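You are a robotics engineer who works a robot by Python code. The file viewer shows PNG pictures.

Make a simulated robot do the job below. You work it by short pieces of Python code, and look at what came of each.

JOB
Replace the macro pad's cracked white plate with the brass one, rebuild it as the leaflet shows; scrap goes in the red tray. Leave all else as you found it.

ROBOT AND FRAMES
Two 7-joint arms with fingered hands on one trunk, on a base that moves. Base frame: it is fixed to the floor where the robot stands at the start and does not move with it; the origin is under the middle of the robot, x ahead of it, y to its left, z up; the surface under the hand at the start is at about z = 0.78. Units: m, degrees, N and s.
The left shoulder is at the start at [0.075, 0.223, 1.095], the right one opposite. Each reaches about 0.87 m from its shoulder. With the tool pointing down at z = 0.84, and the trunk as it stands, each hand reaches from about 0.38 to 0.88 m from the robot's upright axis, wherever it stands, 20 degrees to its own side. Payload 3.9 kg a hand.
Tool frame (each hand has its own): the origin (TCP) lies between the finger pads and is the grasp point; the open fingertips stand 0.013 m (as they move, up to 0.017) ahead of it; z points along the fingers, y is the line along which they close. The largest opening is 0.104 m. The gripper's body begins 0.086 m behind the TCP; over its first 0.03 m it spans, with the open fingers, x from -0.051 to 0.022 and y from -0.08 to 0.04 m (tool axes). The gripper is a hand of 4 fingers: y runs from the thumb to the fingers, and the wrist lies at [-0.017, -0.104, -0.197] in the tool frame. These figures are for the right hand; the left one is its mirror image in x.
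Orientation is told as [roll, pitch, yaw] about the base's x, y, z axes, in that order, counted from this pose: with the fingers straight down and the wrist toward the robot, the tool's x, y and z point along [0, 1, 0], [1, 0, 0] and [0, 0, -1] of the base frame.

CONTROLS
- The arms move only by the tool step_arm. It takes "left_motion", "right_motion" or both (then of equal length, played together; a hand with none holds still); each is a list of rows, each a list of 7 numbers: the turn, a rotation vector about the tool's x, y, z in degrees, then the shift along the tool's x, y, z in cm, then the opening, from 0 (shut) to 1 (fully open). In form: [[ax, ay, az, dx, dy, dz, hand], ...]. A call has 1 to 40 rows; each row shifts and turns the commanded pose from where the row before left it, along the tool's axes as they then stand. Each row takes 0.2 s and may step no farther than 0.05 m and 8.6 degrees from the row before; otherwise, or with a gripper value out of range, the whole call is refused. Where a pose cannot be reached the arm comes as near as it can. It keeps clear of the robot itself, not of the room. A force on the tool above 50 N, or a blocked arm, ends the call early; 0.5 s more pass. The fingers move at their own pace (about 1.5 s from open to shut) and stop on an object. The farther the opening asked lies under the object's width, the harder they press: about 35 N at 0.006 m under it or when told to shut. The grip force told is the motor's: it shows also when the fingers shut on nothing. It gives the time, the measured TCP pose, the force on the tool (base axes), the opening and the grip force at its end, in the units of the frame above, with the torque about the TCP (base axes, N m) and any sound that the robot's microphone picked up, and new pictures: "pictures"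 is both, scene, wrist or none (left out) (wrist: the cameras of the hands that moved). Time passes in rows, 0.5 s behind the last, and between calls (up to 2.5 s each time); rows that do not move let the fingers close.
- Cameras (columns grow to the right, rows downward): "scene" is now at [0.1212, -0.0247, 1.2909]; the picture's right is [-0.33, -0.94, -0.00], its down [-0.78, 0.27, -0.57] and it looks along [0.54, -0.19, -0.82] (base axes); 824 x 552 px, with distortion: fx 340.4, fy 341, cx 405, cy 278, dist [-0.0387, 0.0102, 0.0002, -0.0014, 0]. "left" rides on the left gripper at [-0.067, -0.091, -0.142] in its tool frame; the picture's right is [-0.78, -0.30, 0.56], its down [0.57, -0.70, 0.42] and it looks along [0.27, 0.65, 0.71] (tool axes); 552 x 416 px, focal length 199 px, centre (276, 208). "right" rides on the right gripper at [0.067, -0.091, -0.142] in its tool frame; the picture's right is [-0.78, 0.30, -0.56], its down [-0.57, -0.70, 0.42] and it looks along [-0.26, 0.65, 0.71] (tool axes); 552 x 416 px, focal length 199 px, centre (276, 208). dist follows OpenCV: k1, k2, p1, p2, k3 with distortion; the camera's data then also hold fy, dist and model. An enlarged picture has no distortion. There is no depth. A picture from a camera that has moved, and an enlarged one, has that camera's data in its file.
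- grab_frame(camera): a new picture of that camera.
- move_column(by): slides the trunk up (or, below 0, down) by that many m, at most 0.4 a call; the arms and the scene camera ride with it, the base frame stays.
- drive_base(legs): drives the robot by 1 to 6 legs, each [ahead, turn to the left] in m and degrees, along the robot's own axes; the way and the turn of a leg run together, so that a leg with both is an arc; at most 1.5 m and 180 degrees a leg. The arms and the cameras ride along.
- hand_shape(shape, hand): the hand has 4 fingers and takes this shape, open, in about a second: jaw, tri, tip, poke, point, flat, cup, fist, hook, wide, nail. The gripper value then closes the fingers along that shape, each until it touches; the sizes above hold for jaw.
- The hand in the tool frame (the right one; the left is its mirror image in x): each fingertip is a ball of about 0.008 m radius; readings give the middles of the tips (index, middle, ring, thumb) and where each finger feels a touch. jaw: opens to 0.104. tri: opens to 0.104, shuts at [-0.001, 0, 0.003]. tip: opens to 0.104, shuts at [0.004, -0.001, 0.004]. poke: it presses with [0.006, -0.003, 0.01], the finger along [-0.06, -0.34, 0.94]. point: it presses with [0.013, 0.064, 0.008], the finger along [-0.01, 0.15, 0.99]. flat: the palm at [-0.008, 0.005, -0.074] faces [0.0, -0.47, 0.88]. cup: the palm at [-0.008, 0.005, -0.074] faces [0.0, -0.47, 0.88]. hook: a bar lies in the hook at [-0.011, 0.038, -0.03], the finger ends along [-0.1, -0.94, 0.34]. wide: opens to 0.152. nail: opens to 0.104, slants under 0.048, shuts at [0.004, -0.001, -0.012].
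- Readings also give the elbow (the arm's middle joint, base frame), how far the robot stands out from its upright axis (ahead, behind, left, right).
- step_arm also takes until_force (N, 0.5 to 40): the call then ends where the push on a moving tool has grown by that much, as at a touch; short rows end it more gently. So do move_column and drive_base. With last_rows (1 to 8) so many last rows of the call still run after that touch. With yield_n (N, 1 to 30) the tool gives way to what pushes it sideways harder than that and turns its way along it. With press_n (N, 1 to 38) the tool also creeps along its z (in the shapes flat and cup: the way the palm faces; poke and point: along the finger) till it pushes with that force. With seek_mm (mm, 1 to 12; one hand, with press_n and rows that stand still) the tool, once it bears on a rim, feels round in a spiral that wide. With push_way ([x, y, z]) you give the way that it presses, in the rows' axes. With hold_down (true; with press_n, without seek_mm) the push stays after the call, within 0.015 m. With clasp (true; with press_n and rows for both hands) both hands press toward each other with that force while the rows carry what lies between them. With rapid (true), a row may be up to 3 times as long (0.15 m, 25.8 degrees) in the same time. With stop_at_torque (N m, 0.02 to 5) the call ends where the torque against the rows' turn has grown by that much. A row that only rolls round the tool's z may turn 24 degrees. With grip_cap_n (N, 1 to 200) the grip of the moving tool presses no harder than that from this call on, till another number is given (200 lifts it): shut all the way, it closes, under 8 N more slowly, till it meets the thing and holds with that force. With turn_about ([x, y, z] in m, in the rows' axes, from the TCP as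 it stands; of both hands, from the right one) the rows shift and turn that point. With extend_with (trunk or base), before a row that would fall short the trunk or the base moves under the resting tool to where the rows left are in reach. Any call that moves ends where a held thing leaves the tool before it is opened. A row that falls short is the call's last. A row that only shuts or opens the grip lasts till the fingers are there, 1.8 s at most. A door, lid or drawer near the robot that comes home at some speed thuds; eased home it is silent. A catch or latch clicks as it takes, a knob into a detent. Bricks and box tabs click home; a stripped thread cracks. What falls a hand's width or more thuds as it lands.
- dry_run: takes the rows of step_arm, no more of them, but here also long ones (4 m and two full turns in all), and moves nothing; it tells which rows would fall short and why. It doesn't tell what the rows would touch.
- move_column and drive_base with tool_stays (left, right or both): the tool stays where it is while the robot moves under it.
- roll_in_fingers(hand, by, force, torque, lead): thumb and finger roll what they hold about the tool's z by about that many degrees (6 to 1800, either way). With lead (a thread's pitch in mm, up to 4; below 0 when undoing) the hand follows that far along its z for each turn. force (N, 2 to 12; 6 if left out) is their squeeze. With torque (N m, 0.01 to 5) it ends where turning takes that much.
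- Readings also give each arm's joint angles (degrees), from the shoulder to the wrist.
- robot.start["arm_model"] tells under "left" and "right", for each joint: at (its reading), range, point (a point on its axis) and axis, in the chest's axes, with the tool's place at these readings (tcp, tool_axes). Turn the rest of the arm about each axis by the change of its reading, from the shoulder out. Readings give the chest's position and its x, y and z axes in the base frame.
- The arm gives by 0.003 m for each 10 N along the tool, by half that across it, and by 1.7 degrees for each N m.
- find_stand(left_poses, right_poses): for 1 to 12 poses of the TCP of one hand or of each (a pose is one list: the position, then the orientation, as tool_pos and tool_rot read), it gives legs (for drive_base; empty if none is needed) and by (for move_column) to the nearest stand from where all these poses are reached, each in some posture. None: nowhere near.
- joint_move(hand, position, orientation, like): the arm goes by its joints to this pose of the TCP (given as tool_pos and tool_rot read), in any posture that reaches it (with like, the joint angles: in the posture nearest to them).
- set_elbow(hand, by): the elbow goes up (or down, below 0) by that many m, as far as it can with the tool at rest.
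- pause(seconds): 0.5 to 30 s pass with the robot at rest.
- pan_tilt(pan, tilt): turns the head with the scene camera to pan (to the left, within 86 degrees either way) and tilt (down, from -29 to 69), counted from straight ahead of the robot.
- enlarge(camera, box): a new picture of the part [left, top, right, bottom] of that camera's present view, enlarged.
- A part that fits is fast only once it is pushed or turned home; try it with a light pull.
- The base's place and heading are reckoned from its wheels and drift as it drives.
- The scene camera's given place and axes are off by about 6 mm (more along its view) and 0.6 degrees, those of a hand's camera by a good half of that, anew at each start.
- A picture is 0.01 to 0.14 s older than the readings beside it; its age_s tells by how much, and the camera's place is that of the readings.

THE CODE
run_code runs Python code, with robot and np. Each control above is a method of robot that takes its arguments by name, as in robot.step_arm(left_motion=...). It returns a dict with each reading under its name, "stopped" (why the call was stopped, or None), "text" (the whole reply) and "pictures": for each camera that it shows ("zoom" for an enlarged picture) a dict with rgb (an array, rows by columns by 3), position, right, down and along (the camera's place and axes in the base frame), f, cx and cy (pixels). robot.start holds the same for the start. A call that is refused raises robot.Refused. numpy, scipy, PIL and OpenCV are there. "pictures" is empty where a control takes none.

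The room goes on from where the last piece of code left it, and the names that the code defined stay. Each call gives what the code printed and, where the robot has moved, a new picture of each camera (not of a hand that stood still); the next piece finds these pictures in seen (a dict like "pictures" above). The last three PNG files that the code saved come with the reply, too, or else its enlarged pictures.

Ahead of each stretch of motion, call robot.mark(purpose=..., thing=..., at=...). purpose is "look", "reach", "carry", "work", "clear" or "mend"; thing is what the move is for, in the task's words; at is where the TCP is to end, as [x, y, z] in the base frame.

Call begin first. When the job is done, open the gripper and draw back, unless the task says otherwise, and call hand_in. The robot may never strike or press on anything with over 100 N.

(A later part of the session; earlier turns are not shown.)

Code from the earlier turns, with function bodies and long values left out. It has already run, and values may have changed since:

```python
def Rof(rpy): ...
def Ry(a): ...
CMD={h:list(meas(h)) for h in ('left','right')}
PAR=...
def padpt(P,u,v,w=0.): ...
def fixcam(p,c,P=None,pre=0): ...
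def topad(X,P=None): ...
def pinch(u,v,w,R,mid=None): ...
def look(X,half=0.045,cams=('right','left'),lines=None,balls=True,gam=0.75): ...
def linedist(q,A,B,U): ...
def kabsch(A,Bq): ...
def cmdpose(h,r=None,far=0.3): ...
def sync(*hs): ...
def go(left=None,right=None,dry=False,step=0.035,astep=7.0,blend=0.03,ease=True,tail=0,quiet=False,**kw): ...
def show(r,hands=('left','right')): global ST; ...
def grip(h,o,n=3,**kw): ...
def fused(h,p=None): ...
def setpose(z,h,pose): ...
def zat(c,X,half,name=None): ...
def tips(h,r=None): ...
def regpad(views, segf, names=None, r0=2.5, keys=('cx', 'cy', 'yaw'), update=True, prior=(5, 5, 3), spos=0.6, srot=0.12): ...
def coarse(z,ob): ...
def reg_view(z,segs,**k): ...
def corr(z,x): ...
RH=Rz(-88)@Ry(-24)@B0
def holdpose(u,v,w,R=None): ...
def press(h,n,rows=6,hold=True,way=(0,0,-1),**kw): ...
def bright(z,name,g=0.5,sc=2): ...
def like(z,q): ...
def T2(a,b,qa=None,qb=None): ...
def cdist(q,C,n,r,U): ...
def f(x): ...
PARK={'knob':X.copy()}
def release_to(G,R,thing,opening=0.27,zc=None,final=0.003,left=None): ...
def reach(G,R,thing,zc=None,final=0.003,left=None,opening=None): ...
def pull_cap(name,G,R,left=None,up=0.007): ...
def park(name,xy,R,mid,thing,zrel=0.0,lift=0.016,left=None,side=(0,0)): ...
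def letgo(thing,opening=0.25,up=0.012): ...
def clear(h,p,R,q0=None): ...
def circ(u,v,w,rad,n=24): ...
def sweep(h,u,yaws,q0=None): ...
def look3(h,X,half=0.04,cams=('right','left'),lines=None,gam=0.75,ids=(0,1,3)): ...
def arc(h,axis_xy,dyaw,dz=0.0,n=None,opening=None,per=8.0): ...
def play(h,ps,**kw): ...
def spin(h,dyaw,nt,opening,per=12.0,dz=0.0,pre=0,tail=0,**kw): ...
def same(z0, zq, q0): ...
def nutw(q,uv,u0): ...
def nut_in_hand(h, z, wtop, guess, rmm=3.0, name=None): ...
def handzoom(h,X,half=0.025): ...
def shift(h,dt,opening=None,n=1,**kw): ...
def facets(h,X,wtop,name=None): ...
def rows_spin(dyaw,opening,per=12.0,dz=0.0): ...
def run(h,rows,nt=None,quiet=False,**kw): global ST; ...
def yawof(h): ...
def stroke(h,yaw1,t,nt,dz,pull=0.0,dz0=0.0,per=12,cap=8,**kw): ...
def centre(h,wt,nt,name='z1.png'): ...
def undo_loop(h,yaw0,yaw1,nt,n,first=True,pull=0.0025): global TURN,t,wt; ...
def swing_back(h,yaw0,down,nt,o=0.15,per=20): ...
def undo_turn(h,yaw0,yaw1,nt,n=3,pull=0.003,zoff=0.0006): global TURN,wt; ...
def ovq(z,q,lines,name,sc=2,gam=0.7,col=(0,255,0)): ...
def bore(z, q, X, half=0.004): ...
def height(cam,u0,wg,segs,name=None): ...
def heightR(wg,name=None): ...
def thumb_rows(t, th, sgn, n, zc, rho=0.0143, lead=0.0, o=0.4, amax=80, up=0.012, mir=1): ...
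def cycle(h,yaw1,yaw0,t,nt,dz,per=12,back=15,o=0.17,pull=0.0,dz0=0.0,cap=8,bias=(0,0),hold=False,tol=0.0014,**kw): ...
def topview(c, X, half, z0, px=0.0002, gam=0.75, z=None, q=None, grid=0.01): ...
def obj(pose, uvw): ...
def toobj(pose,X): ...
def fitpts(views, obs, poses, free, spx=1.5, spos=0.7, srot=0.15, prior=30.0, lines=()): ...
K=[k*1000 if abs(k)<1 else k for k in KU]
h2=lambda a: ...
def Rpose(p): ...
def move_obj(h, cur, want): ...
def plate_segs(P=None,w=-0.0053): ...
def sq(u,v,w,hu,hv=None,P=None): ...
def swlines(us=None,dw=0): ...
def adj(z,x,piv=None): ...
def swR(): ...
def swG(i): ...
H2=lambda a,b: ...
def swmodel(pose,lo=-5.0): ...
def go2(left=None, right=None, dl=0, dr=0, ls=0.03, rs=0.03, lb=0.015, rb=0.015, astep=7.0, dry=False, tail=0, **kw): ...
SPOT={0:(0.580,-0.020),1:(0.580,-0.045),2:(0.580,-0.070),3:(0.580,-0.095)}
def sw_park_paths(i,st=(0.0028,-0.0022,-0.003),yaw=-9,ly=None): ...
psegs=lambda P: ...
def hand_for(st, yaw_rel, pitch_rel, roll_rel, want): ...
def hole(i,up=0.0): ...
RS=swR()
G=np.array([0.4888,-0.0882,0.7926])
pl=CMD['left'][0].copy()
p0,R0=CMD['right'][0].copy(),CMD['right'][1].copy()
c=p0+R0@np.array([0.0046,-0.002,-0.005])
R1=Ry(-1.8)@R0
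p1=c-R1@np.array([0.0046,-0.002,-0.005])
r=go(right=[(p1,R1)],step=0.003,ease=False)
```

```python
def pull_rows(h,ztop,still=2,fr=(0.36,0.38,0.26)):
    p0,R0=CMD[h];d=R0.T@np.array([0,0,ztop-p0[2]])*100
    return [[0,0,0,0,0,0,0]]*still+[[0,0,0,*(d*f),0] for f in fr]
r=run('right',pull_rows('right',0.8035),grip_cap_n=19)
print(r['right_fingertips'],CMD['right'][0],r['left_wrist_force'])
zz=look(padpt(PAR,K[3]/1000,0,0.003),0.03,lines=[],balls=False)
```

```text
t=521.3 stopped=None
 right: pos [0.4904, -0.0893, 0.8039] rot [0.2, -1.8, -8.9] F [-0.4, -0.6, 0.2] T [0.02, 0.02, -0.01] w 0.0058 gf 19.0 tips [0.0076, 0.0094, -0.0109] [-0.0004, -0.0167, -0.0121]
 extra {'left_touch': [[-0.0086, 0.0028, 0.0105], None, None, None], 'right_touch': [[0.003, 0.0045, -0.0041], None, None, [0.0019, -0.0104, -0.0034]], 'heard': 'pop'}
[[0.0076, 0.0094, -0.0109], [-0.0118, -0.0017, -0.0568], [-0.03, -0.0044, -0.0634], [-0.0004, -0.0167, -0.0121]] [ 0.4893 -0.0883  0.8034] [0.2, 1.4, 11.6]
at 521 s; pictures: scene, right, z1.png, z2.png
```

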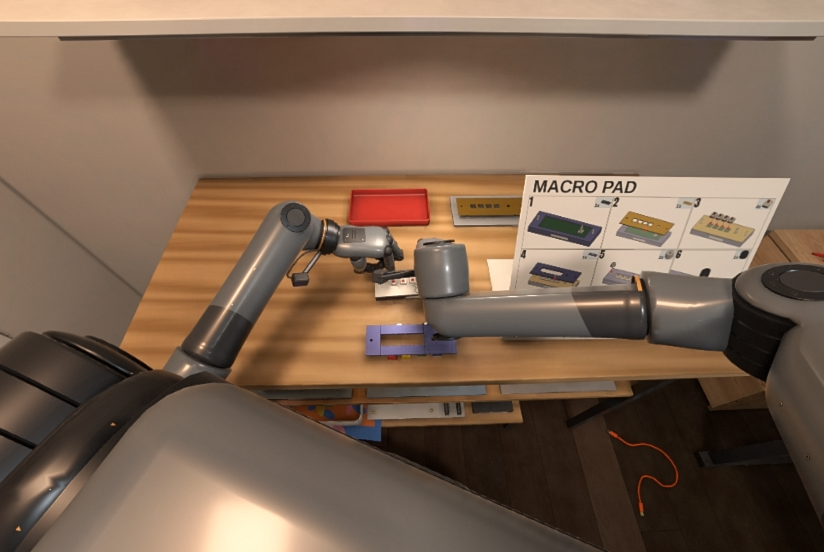

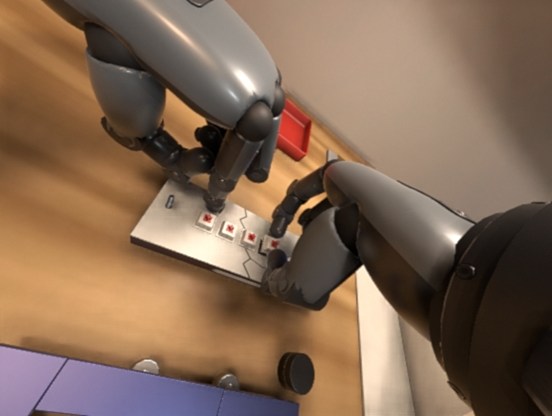

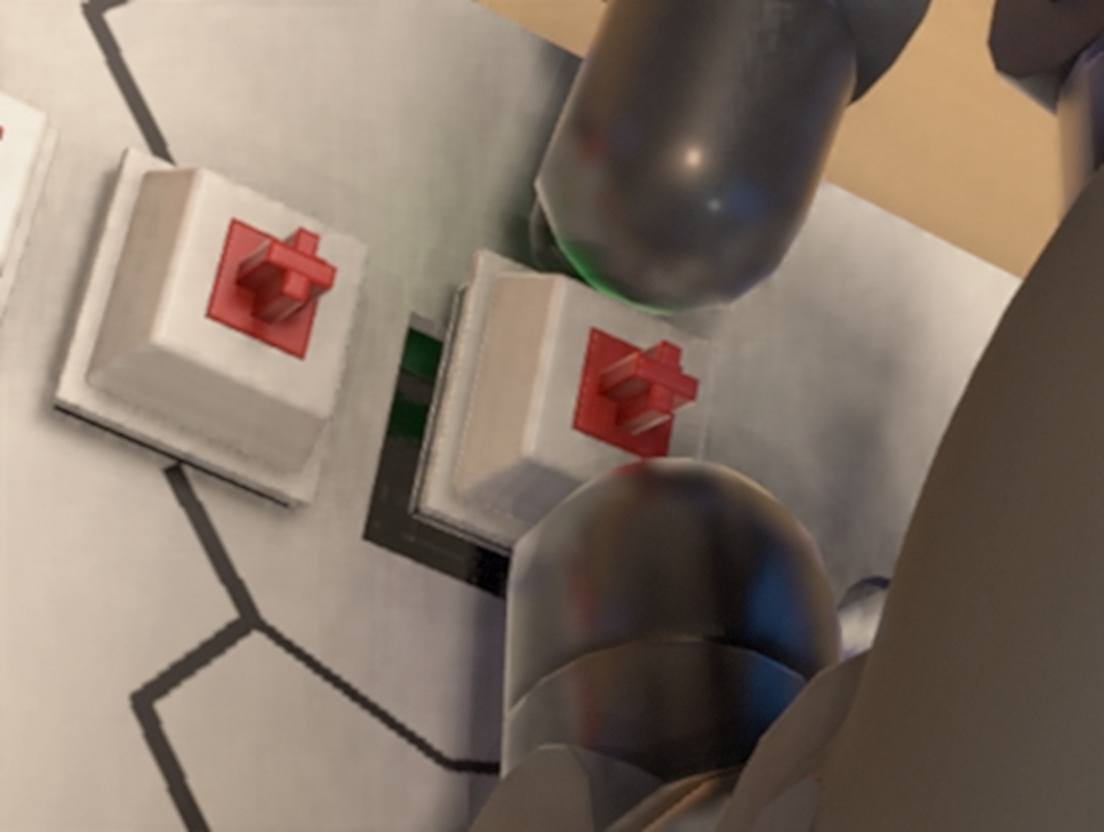

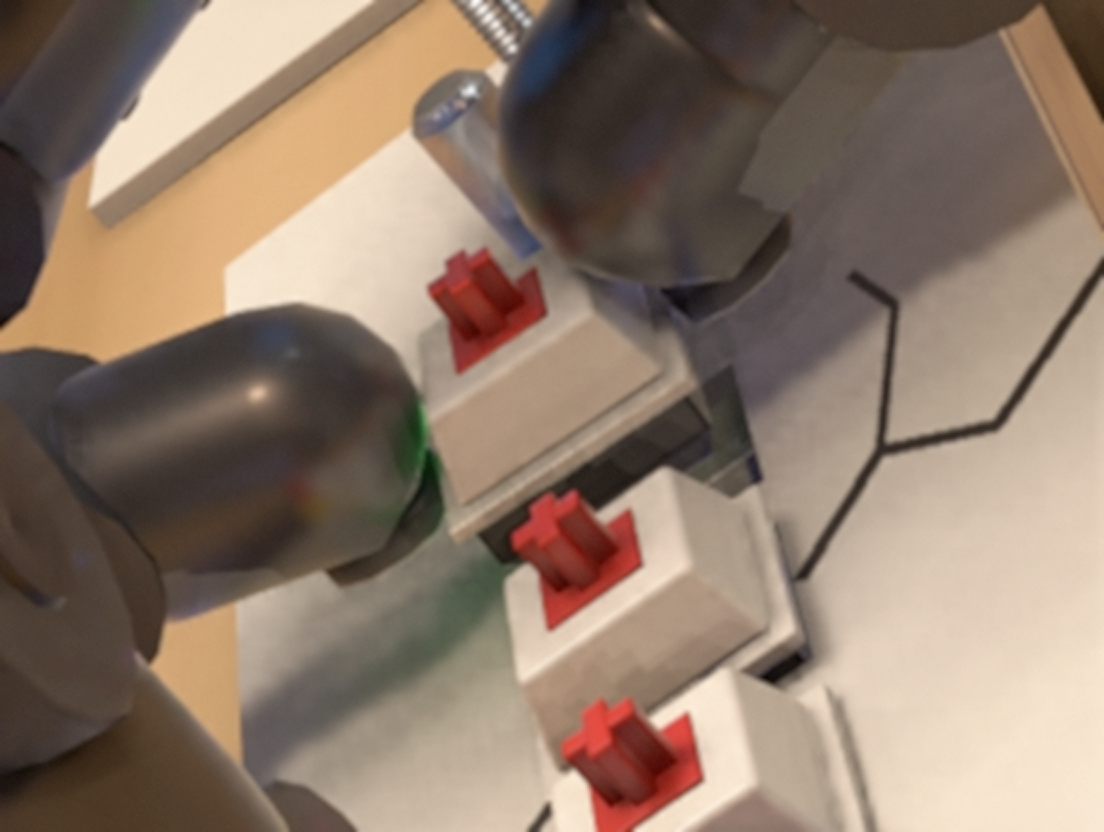

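```python
def sw_park(i,st=(0.0035,-0.003,-0.0033),ly=None,cap=7,dz=0.0005):
    p0,R=CMD['right'][0].copy(),CMD['right'][1].copy()
    Gp=np.array([*SPOT[i],0.785+dz])-R@np.array(st);zc=0.818
    wr=[(np.array([p0[0],p0[1],zc-0.003]),None),(np.array([0.545,0.5*(p0[1]+Gp[1]),zc]),R),(Gp+[0,0,0.018],R),(Gp+[0,0,0.0025],R)]
    robot.mark(purpose='carry',thing=f'switch {i+1}',at=Gp.tolist())
    if ly is not None:
        pl=CMD['left'][0].copy();wl=[(np.array([pl[0],pl[1],0.819]),RH),(np.array([0.512,ly,0.828]),RH)]
        r=go2(left=wl,right=wr,dr=1,ls=0.03,rs=0.022,lb=0.008,rb=0.010,grip_cap_n=cap)
    else: r=go2(right=wr,rs=0.022,rb=0.010,grip_cap_n=cap)
    if r['stopped']: return r
    r=go(right=[(Gp,R)],step=0.003,ease=False)
    print(r['right_fingertips'])
    PARK[f'sw{i}']=dict(cmd=[CMD['right'][0].copy(),CMD['right'][1].copy()],xy=np.array(SPOT[i]))
    z=zat('right',np.array([*SPOT[i],0.787]),0.035);ovq(z,fixcam(z,'right'),swmodel([*SPOT[i],0.785,1,0,0])[:5],'z1.png')
    return r
r=sw_park(3,ly=0.055)
```

```text
t=524.1 stopped=None
 left: pos [0.5128, 0.0544, 0.8278] rot [0.1, -24.1, -88.3] F [-0.4, 0.1, 0.4] T [0.01, -0.02, -0.01] w 0.0002 gf 0.1 tips [-0.0069, 0.0001, 0.0027] [-0.0062, -0.0032, -0.0394]
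 right: pos [0.5814, -0.0992, 0.7837] rot [0.1, -1.7, -8.9] F [0.0, 0.1, 0.2] T [-0.03, 0.02, 0.02] w 0.0064 gf 7.6 tips [0.008, 0.0088, -0.0105] [0.0003, -0.0172, -0.0122]
 extra {'right_touch': [[0.0031, 0.0036, -0.0037], None, None, [0.0004, -0.0104, -0.0054]]}
  left cmd-aim [ 0.1 -0.1 -0.1] cam-cmd [ 1.6  1.  -0.5] read-cmd [ 0.7 -0.5 -0.1]
  right cmd-aim [-0.6 -0.5  0.3] cam-cmd [-0.8  1.4 -2.2] read-cmd [-0.5  0.3 -1.4]
t=524.8 stopped=None
 right: pos [0.5819, -0.0995, 0.7817] rot [0.1, -1.7, -8.9] F [0.2, 0.1, 0.2] T [-0.02, 0.01, 0.01] w 0.0065 gf 6.8 tips [0.008, 0.0088, -0.0105] [0.0003, -0.0172, -0.0122]
 extra {'right_touch': [[0.0033, 0.0034, -0.0034], None, None, [-0.0002, -0.0108, -0.0047]]}
  right cmd-aim [ 0. -0.  0.] cam-cmd [-1.5  0.   0.4] read-cmd [-0.6 -0.6 -0.6] rot cam-cmd [-0.04  0.13 -0.08]
[[0.008, 0.0088, -0.0105], [-0.0106, -0.0014, -0.0584], [-0.03, -0.0044, -0.0634], [0.0003, -0.0172, -0.0122]]
at 525 s; pictures: scene, right, left, z1.png
```

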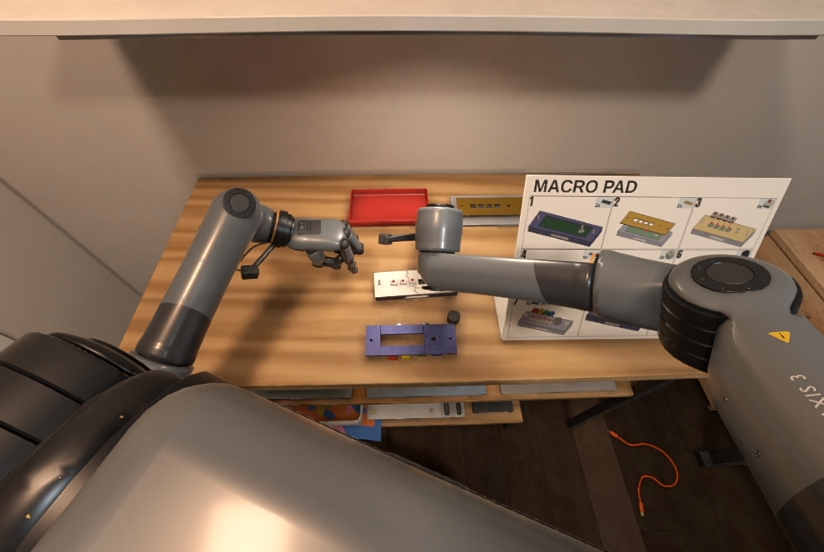

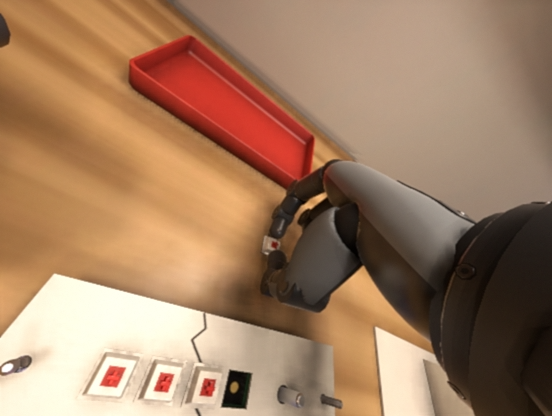

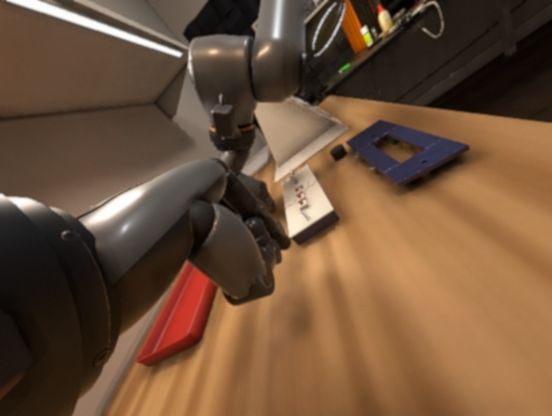

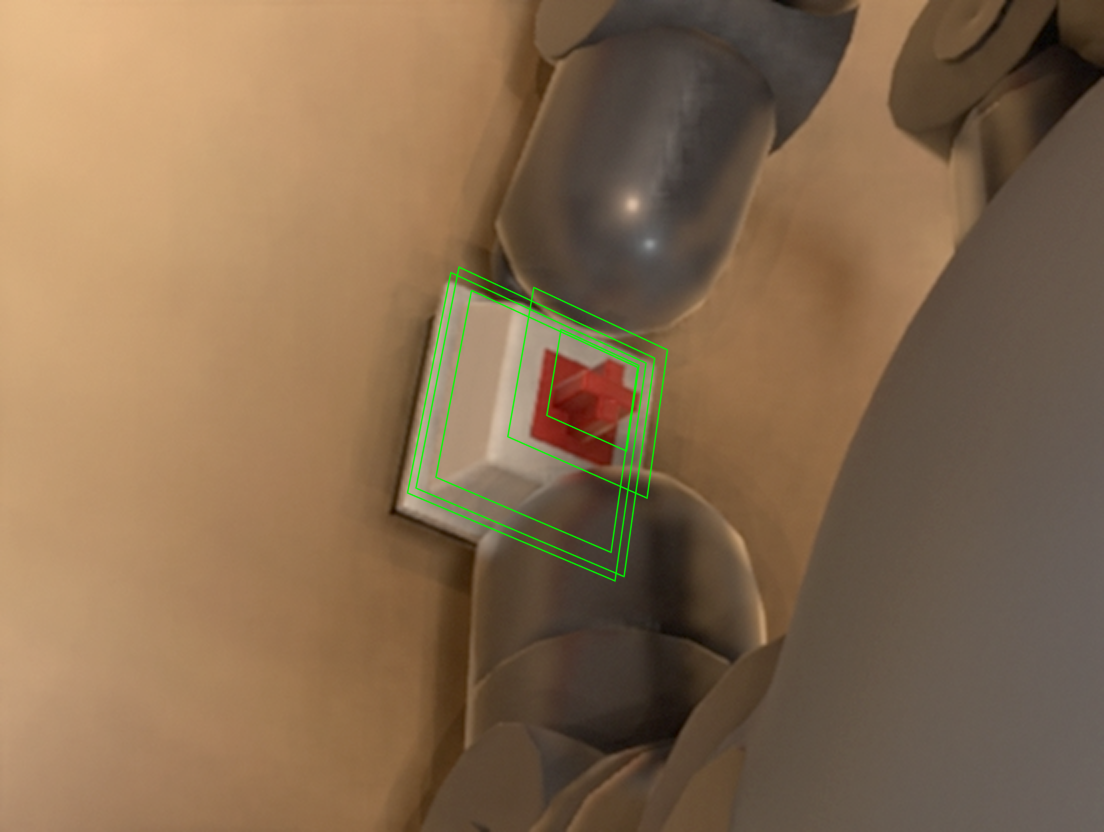

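```python
r=letgo('switch 4',0.17)
z=zat('right',np.array([*SPOT[3],0.787]),0.035);ovq(z,fixcam(z,'right'),swmodel([*SPOT[3],0.785,1,0,0])[:5],'z1.png')
zs=zat('scene',padpt(PAR,0,0,-0.005),0.105);zr=zat('right',padpt(PAR,0,0,-0.005),0.11);zl=zat('left',padpt(PAR,0,0,-0.005),0.075)
P,qs=regpad([(zr,[0,3]),(zs,[1,2]),(zl,None)],psegs,None,update=False,r0=3)
```

```text
t=526.1 stopped=None
 right: pos [0.5822, -0.0993, 0.7813] rot [0.1, -1.7, -8.9] F [0.9, -0.1, -0.3] T [0.0, 0.02, 0.02] w 0.0189 gf 0.0 tips [0.0087, 0.0161, -0.0109] [0.0, -0.0177, -0.0133]
 extra {'left_mean force': [-0.24, -0.04, 0.02], 'right_mean force': [0.2, 0.04, 0.23]}
  right [-1.44  0.44 -0.69  0.03  0.01  0.  ] 0(125):-0.05 3(24):0.02
  scene [ 0.96 -0.02  0.57 -0.02  0.01  0.02] 1(137):0.04 2(48):-0.00
  left [ 0.5  -0.43 -0.84 -0.    0.05 -0.02] 0(129):-0.33 1(138):0.30 2(36):-0.02 3(39):-0.02
 fit {'cx': np.float64(486.31), 'cy': np.float64(-69.96), 'yaw': np.float64(0.65)} change [-0.89  0.34 -0.4 ]
at 526 s; pictures: scene, right, z1.png
```

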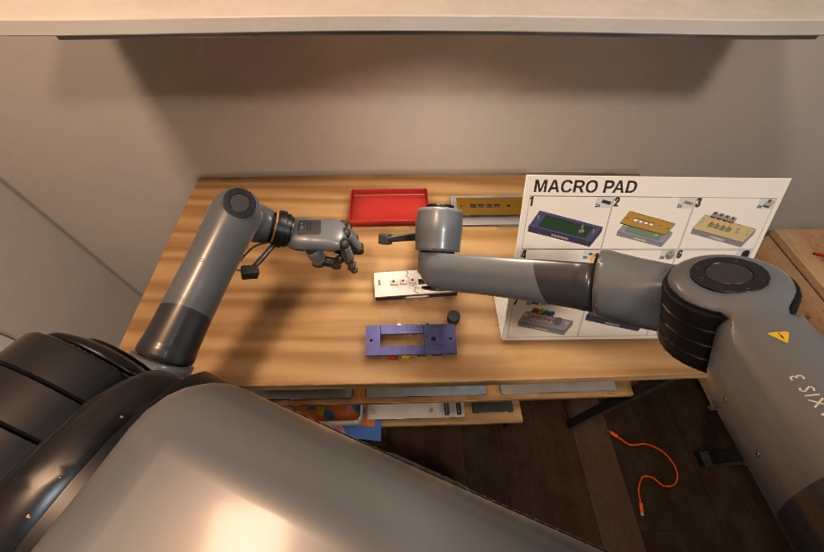

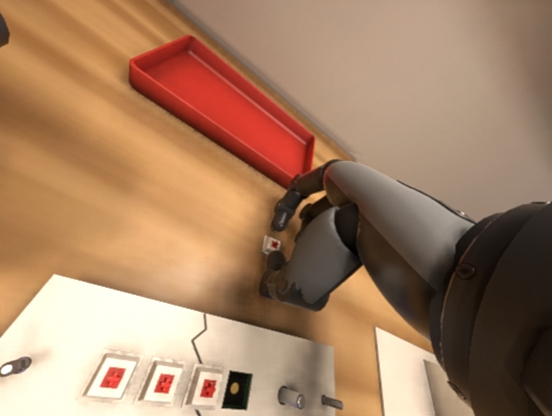

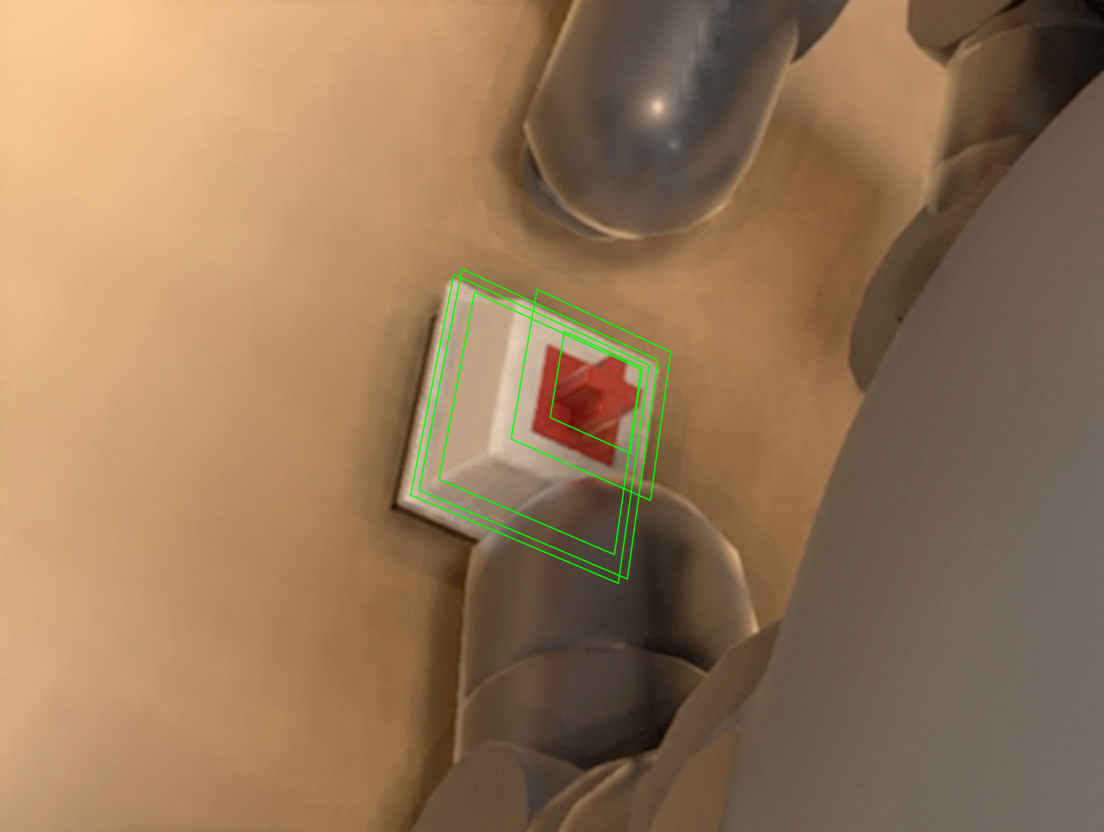

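```python
PAR.update(cx=0.4870,cy=-0.0701,yaw=0.75)
MIDS=np.array([0.0042,-0.0024,-0.005])
def swR(): return Rof([0,-1.5,PAR['yaw']-10])
def swG(i,z=0.7952):
    G=pinch(K[i]/1000,0,0,swR(),MIDS);G[2]=z;return G
def sw_reach(i,z=0.7955,left=None,dl=5,o=0.19,final=0.0):
    R=swR();G=swG(i,z);p0=CMD['right'][0].copy()
    wr=[(p0+[-0.0015,0,0.004],None,o),(p0+[-0.003,0,0.022],None,o),(np.array([0.545,0.5*(p0[1]+G[1]),0.822]),R,o),(G+[0,0,0.024],R,o),(G+[0,0,final],R,o)]
    robot.mark(purpose='reach',thing=f'switch {i+1}',at=G.tolist())
    r=go2(left=left,right=wr,dl=dl,ls=0.03,rs=0.022,lb=0.012,rb=0.010)
    print(r['right_fingertips'],topad(tips('right')[0]),topad(tips('right')[3]))
    return r
r=sw_reach(2,0.7958)
zz=look(padpt(PAR,K[2]/1000,0,0),0.035,lines=swlines([K[2]],1.2),balls=False)
```

```text
t=528.2 stopped=None
 right: pos [0.4887, -0.0693, 0.7957] rot [0.1, -1.6, -9.4] F [0.4, -0.9, 1.3] T [0.02, 0.0, 0.0] w 0.0189 gf 0.0 tips [0.0087, 0.0161, -0.0109] [-0.0001, -0.0192, -0.013]
 extra {'right_touch': [None, None, None, [0.0053, -0.0135, -0.0042]]}
  right cmd-aim [ 0.5 -0.3 -0.5] cam-cmd [-1.4 -0.6 -0.6] read-cmd [-0.5 -0.7  0.4]
[[0.0087, 0.0161, -0.0109], [-0.01, -0.0024, -0.0463], [-0.0293, -0.007, -0.0537], [-0.0001, -0.0192, -0.013]] [-6.8553 18.8481  2.8188] [ -4.384  -17.4907   3.9678]
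at 528 s; pictures: scene, right, z1.png, z2.png
```

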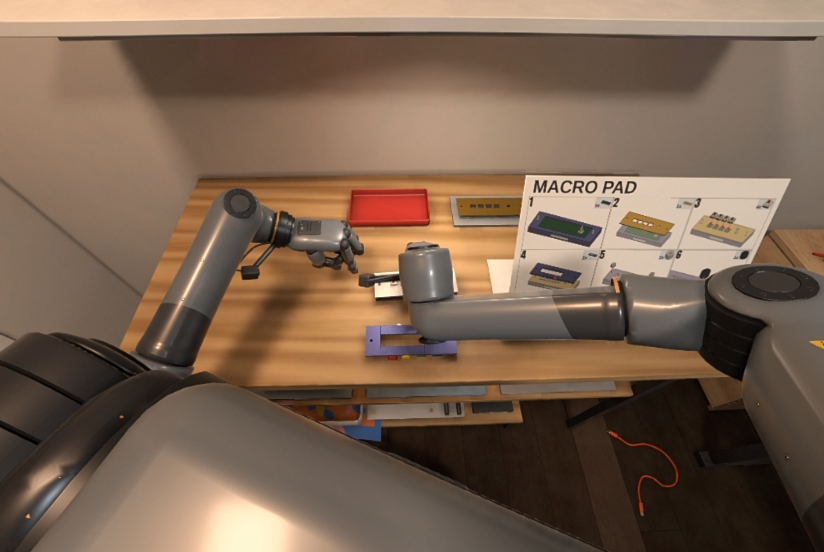

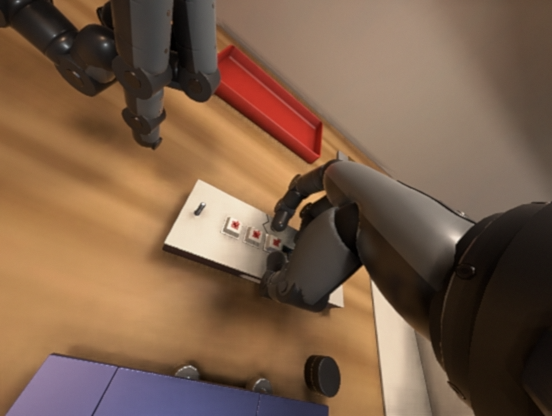

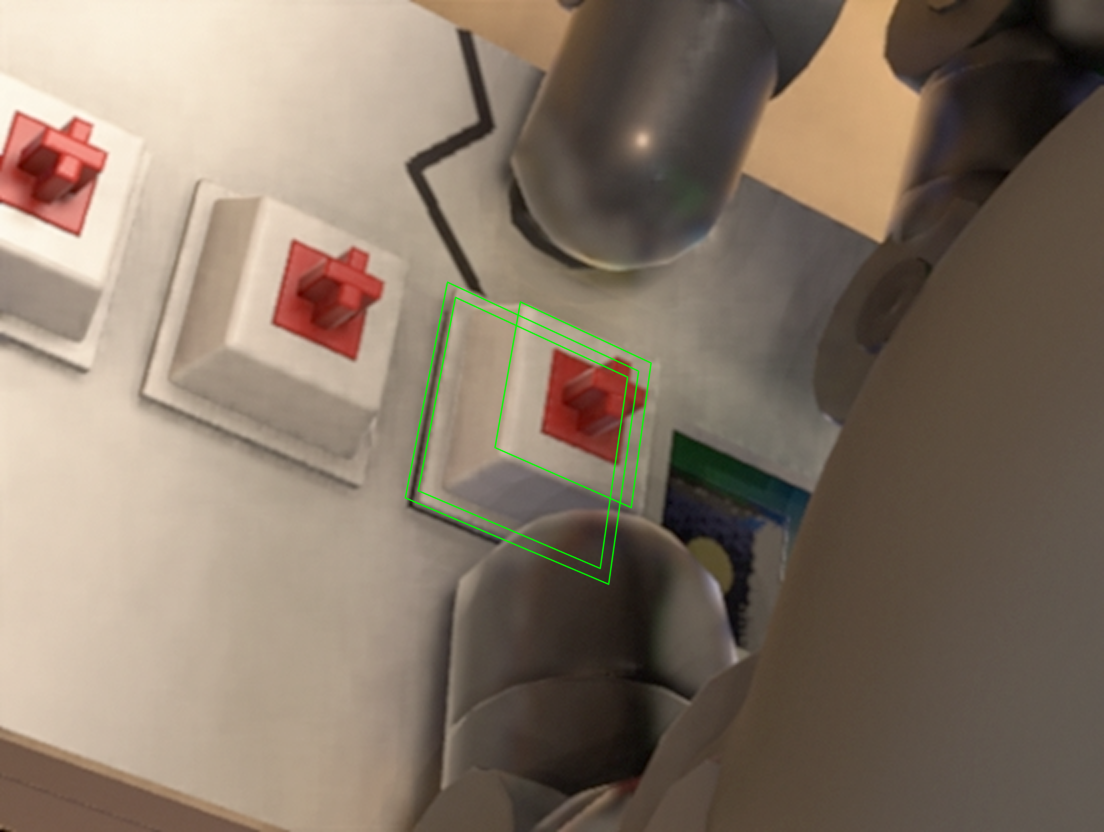

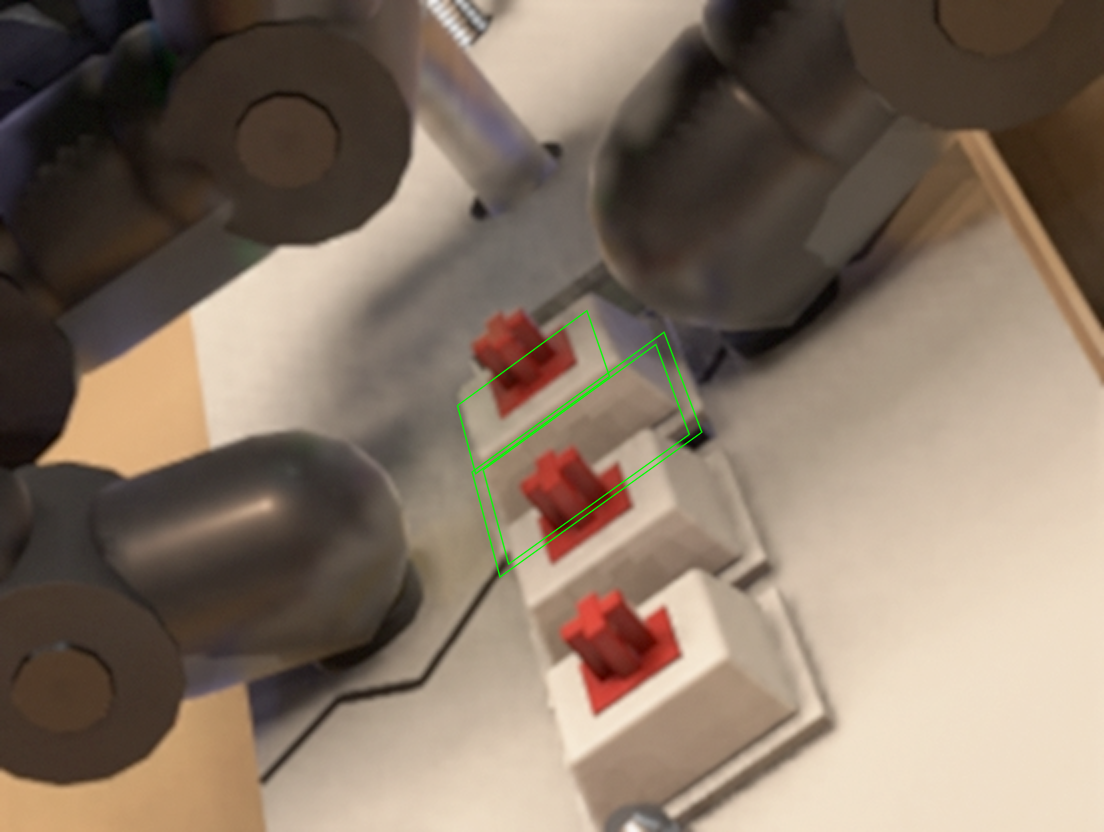

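```python
robot.mark(purpose='carry',thing='switch 3',at=[0.582,-0.074,0.782])
r=run('right',[[0,0,0,0,-0.03,-0.11,0.17],[0,0,0,0,0,0,0]],grip_cap_n=5)
print(r['right_fingertips'])
p0=CMD['right'][0].copy()
r=go(right=[(p0+[0,0,0.008],None)],step=0.005)
print(r['right_fingertips'])
zz=look(padpt(PAR,K[2]/1000,0,0.005),0.03,lines=[],balls=False)
```

```text
t=530.1 stopped=None
 right: pos [0.4885, -0.068, 0.7984] rot [0.1, -1.6, -9.4] F [0.5, -0.4, 1.5] T [0.0, 0.01, 0.0] w 0.0081 gf 4.8 tips [0.008, 0.0084, -0.011] [-0.0008, -0.0167, -0.0133]
 extra {'right_touch': [[0.0029, 0.004, -0.0053], None, None, [-0.0003, -0.0117, -0.0052]]}
[[0.008, 0.0084, -0.011], [-0.0111, -0.0029, -0.0517], [-0.0295, -0.007, -0.0596], [-0.0008, -0.0167, -0.0133]]
t=531.2 stopped=None
 right: pos [0.489, -0.0679, 0.8035] rot [0.1, -1.6, -9.4] F [0.1, -0.6, 0.3] T [-0.03, -0.01, 0.0] w 0.0074 gf 5.5 tips [0.008, 0.0084, -0.011] [-0.0008, -0.0167, -0.0133]
 extra {'right_touch': [[0.003, 0.0033, -0.0047], None, None, [0.0008, -0.0113, -0.0055]]}
  right cmd-aim [-0.3  0.2 -0.2] cam-cmd [ 0.7 -0.1  1.6] read-cmd [ 0.2  0.  -0.8] rot cam-cmd [ 0.09  0.03 -0.01]
[[0.008, 0.0084, -0.011], [-0.0109, -0.0024, -0.0564], [-0.0305, -0.0049, -0.0629], [-0.0008, -0.0167, -0.0133]]
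at 531 s; pictures: scene, right, z1.png, z2.png
```

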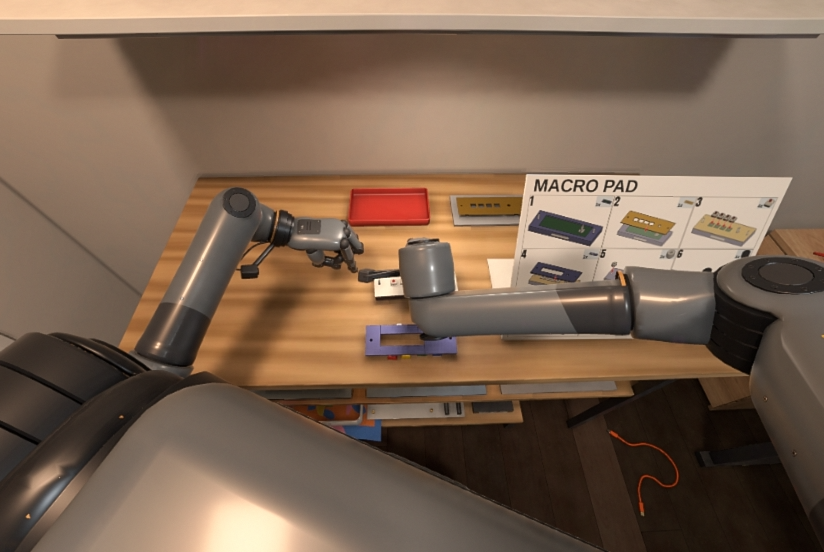

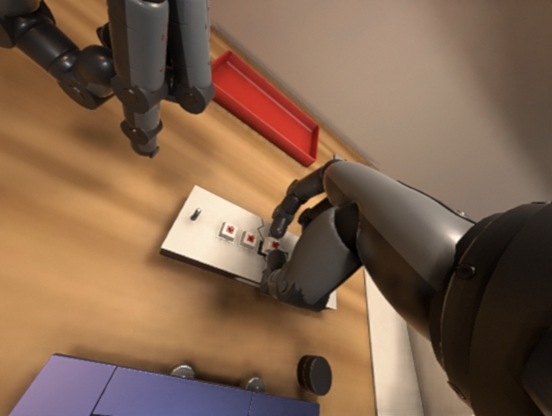

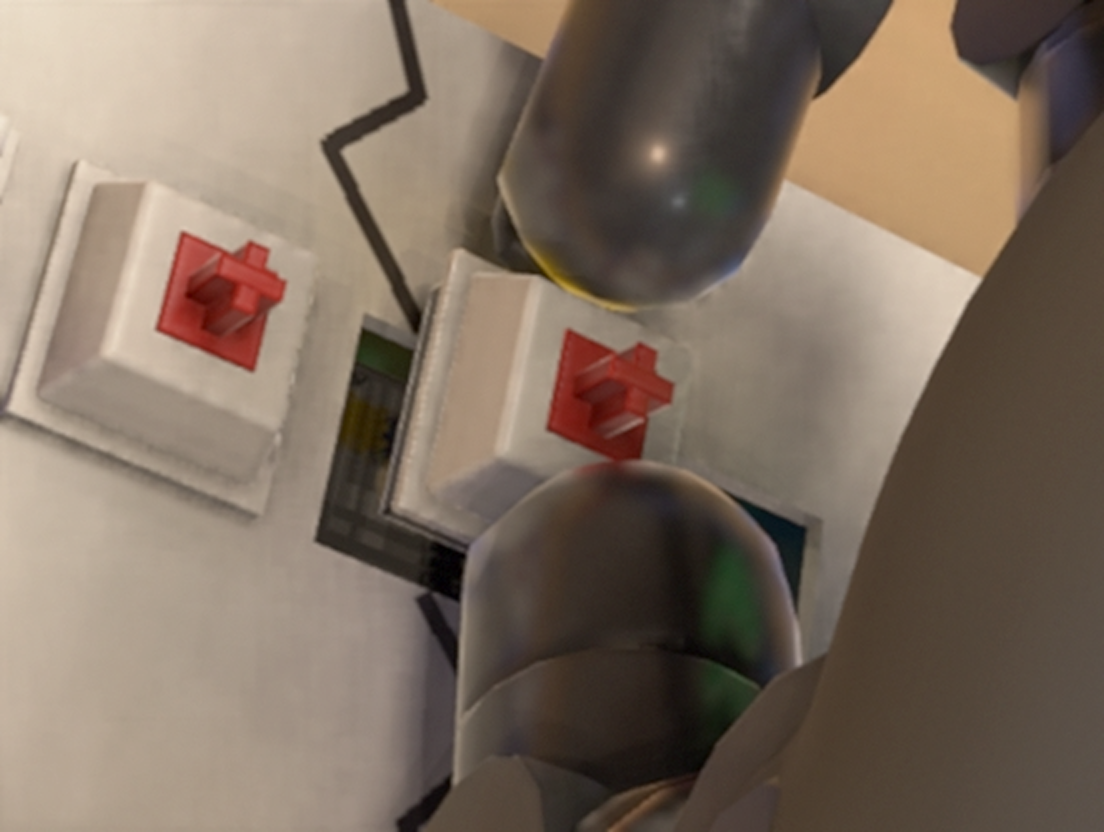

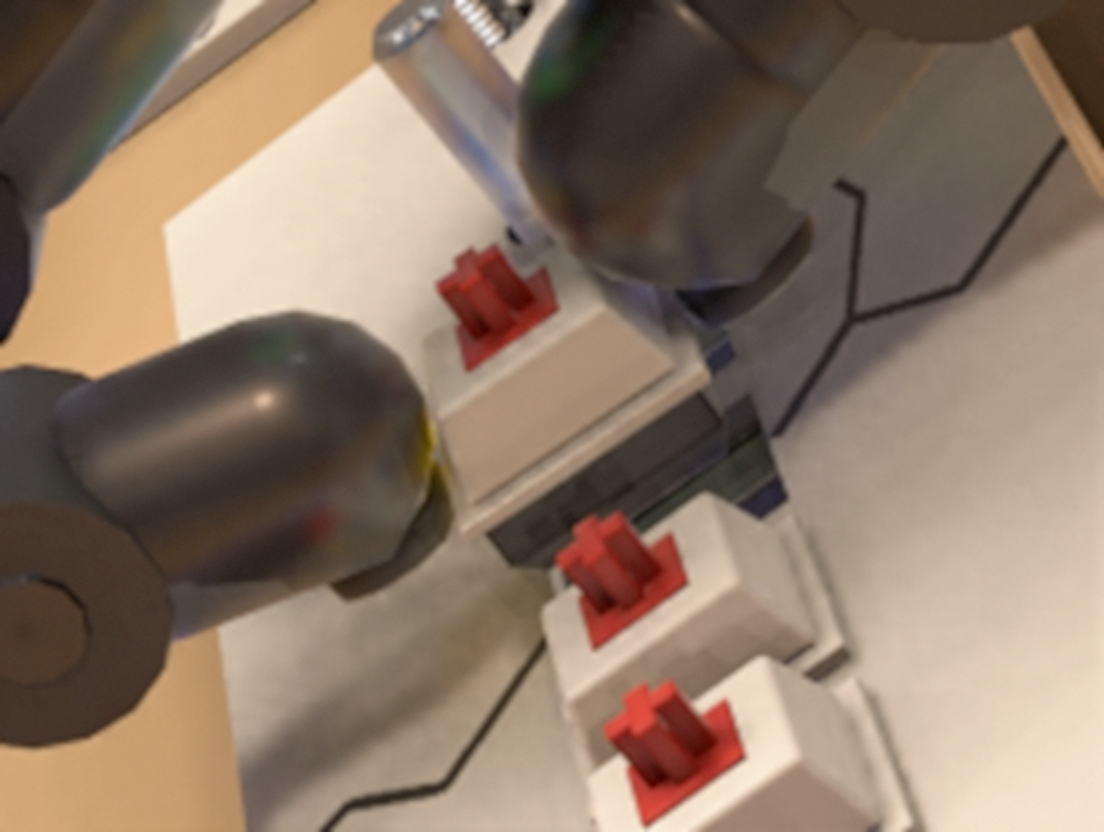

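```python
r=sw_park(2,st=(0.004,-0.0035,-0.0040),cap=5.5)
if not r['stopped'] and abs(r['right_wrist_force'][2])<2.5:
    r=letgo('switch 3',0.18)
    z=zat('right',np.array([*SPOT[2],0.787]),0.04);ovq(z,fixcam(z,'right'),swmodel([*SPOT[2],0.785,1,0,0])[:5],'z2.png')
```

```text
t=533.2 stopped=None
 right: pos [0.582, -0.074, 0.7849] rot [0.1, -1.6, -9.4] F [0.2, -0.8, -0.6] T [-0.06, 0.02, -0.01] w 0.0074 gf 5.0 tips [0.008, 0.0084, -0.011] [-0.0008, -0.0167, -0.0133]
 extra {'right_touch': [[0.0033, 0.0042, -0.0053], None, None, [0.0016, -0.0113, -0.0047]]}
  right cmd-aim [ 0.1 -0.1  0.2] cam-cmd [-0.9  1.1  0.2] read-cmd [-1.   0.6  0.6]
t=533.9 stopped=None
 right: pos [0.5819, -0.0739, 0.7824] rot [0.1, -1.6, -9.4] F [-0.1, 0.0, 0.2] T [-0.01, -0.01, -0.01] w 0.0074 gf 5.6 tips [0.008, 0.0084, -0.011] [-0.0008, -0.0167, -0.0133]
 extra {'right_touch': [[0.0037, 0.0042, -0.0046], None, None, [0.0002, -0.0107, -0.0049]]}
  right cmd-aim [-0.2 -0.1 -0.1] cam-cmd [-0.9  0.6  0.7] read-cmd [-0.8  0.7  0.9] rot cam-cmd [ 0.21  0.13 -0.12]
[[0.008, 0.0084, -0.011], [-0.0109, -0.0024, -0.0564], [-0.0305, -0.0049, -0.0629], [-0.0008, -0.0167, -0.0133]]
t=535.2 stopped=None
 right: pos [0.5819, -0.0741, 0.7825] rot [0.1, -1.6, -9.4] F [-0.1, 1.2, 0.5] T [0.0, -0.03, 0.0] w 0.0197 gf 0.0 tips [0.0082, 0.0161, -0.0105] [0.0, -0.0172, -0.013]
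 extra {'left_mean force': [0.3, -0.25, -0.18], 'right_mean force': [0.1, 0.03, -0.04]}
at 535 s; pictures: scene, right, z1.png, z2.png
```

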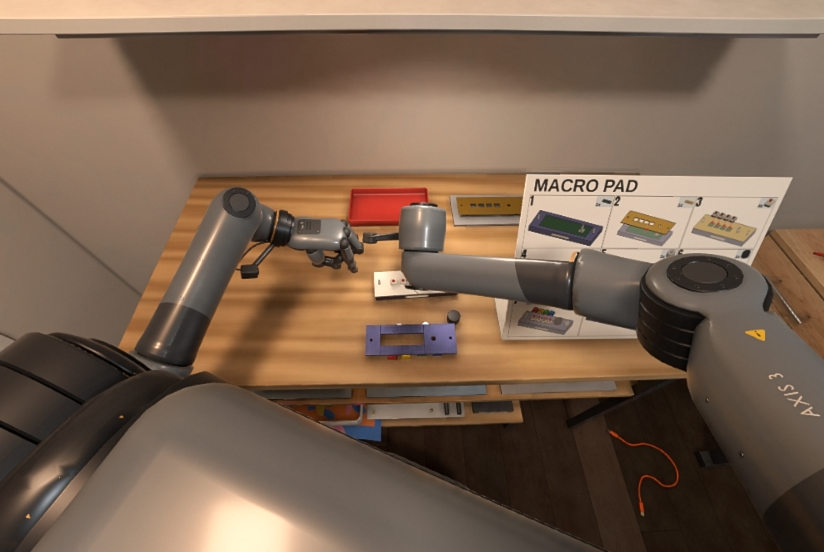

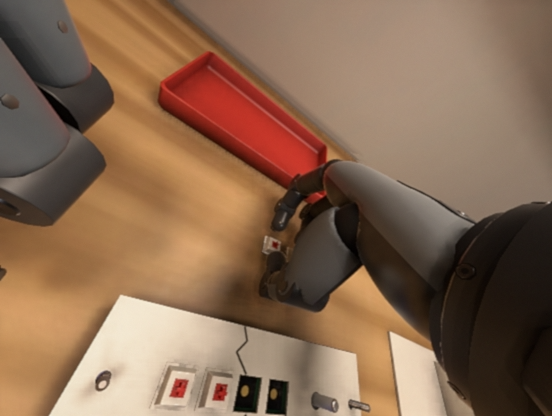

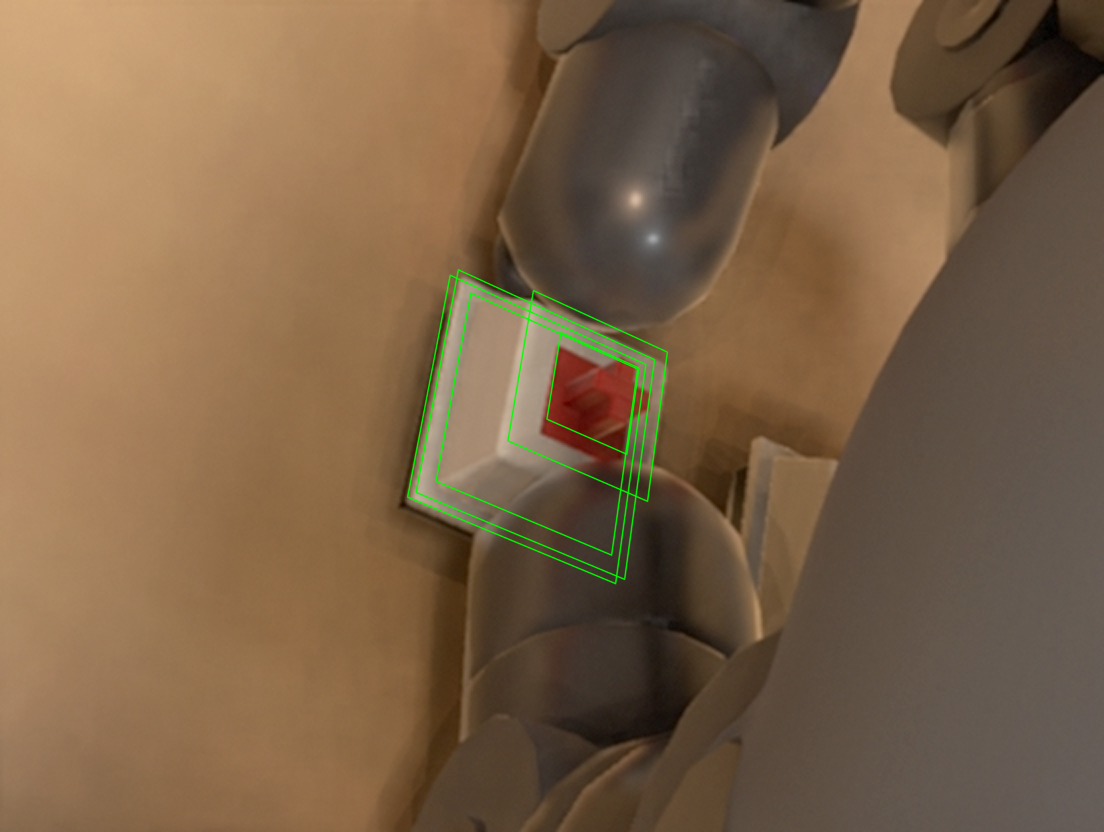

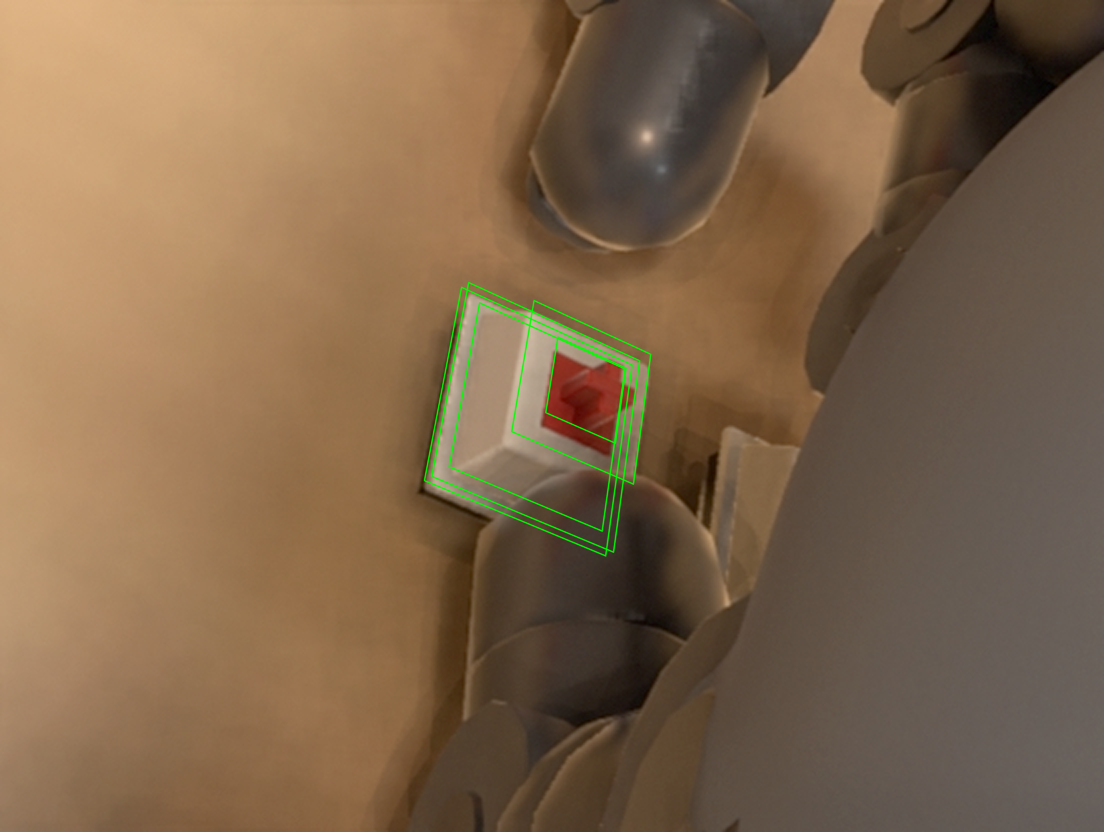

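```python
def hold_path(u,v=0.015,z=0.8035):
    Hp=holdpose(u,v,-0.0047);Hd=Hp+[0,0.001,0];Hd[2]=z
    return [(Hp+[0.002,0.025,0.018],RH),(Hp+[0,0.001,0.007],RH),(Hp+[0,0,0.002],RH)],Hd
wl,Hd=hold_path(-0.066)
r=sw_reach(1,0.7960,left=wl,dl=6)
zz=look(padpt(PAR,K[1]/1000-0.012,0,0),0.05,lines=swlines([K[1]],0),balls=False)
```

```text
t=537.6 stopped=None
 left: pos [0.5082, -0.002, 0.8102] rot [0.0, -24.1, -88.3] F [-0.1, -0.4, 0.1] T [-0.02, 0.0, -0.01] w 0.0002 gf 0.1 tips [-0.0069, 0.0001, 0.0027] [-0.0062, -0.0032, -0.0394]
 right: pos [0.4886, -0.049, 0.7959] rot [0.1, -1.6, -9.4] F [0.6, 0.1, -1.0] T [0.02, 0.01, 0.02] w 0.0197 gf 0.0 tips [0.0082, 0.0161, -0.0105] [0.0, -0.0172, -0.013]
  left cmd-aim [-0.  -0.1 -0. ] cam-cmd [ 2.   1.5 -1. ] read-cmd [ 0.3  1.4 -0.6]
  right cmd-aim [ 0.  -0.1  0.2] cam-cmd [ 0.1 -1.2  0.1] read-cmd [ 0.1  0.4 -0.3]
[[0.0082, 0.0161, -0.0105], [-0.0106, -0.0039, -0.0461], [-0.0298, -0.0076, -0.0542], [0.0, -0.0172, -0.013]] [-25.9435  18.8435   3.1043] [-23.7231 -15.4326   4.7172]
at 538 s; pictures: scene, right, left, z1.png, z2.png
```

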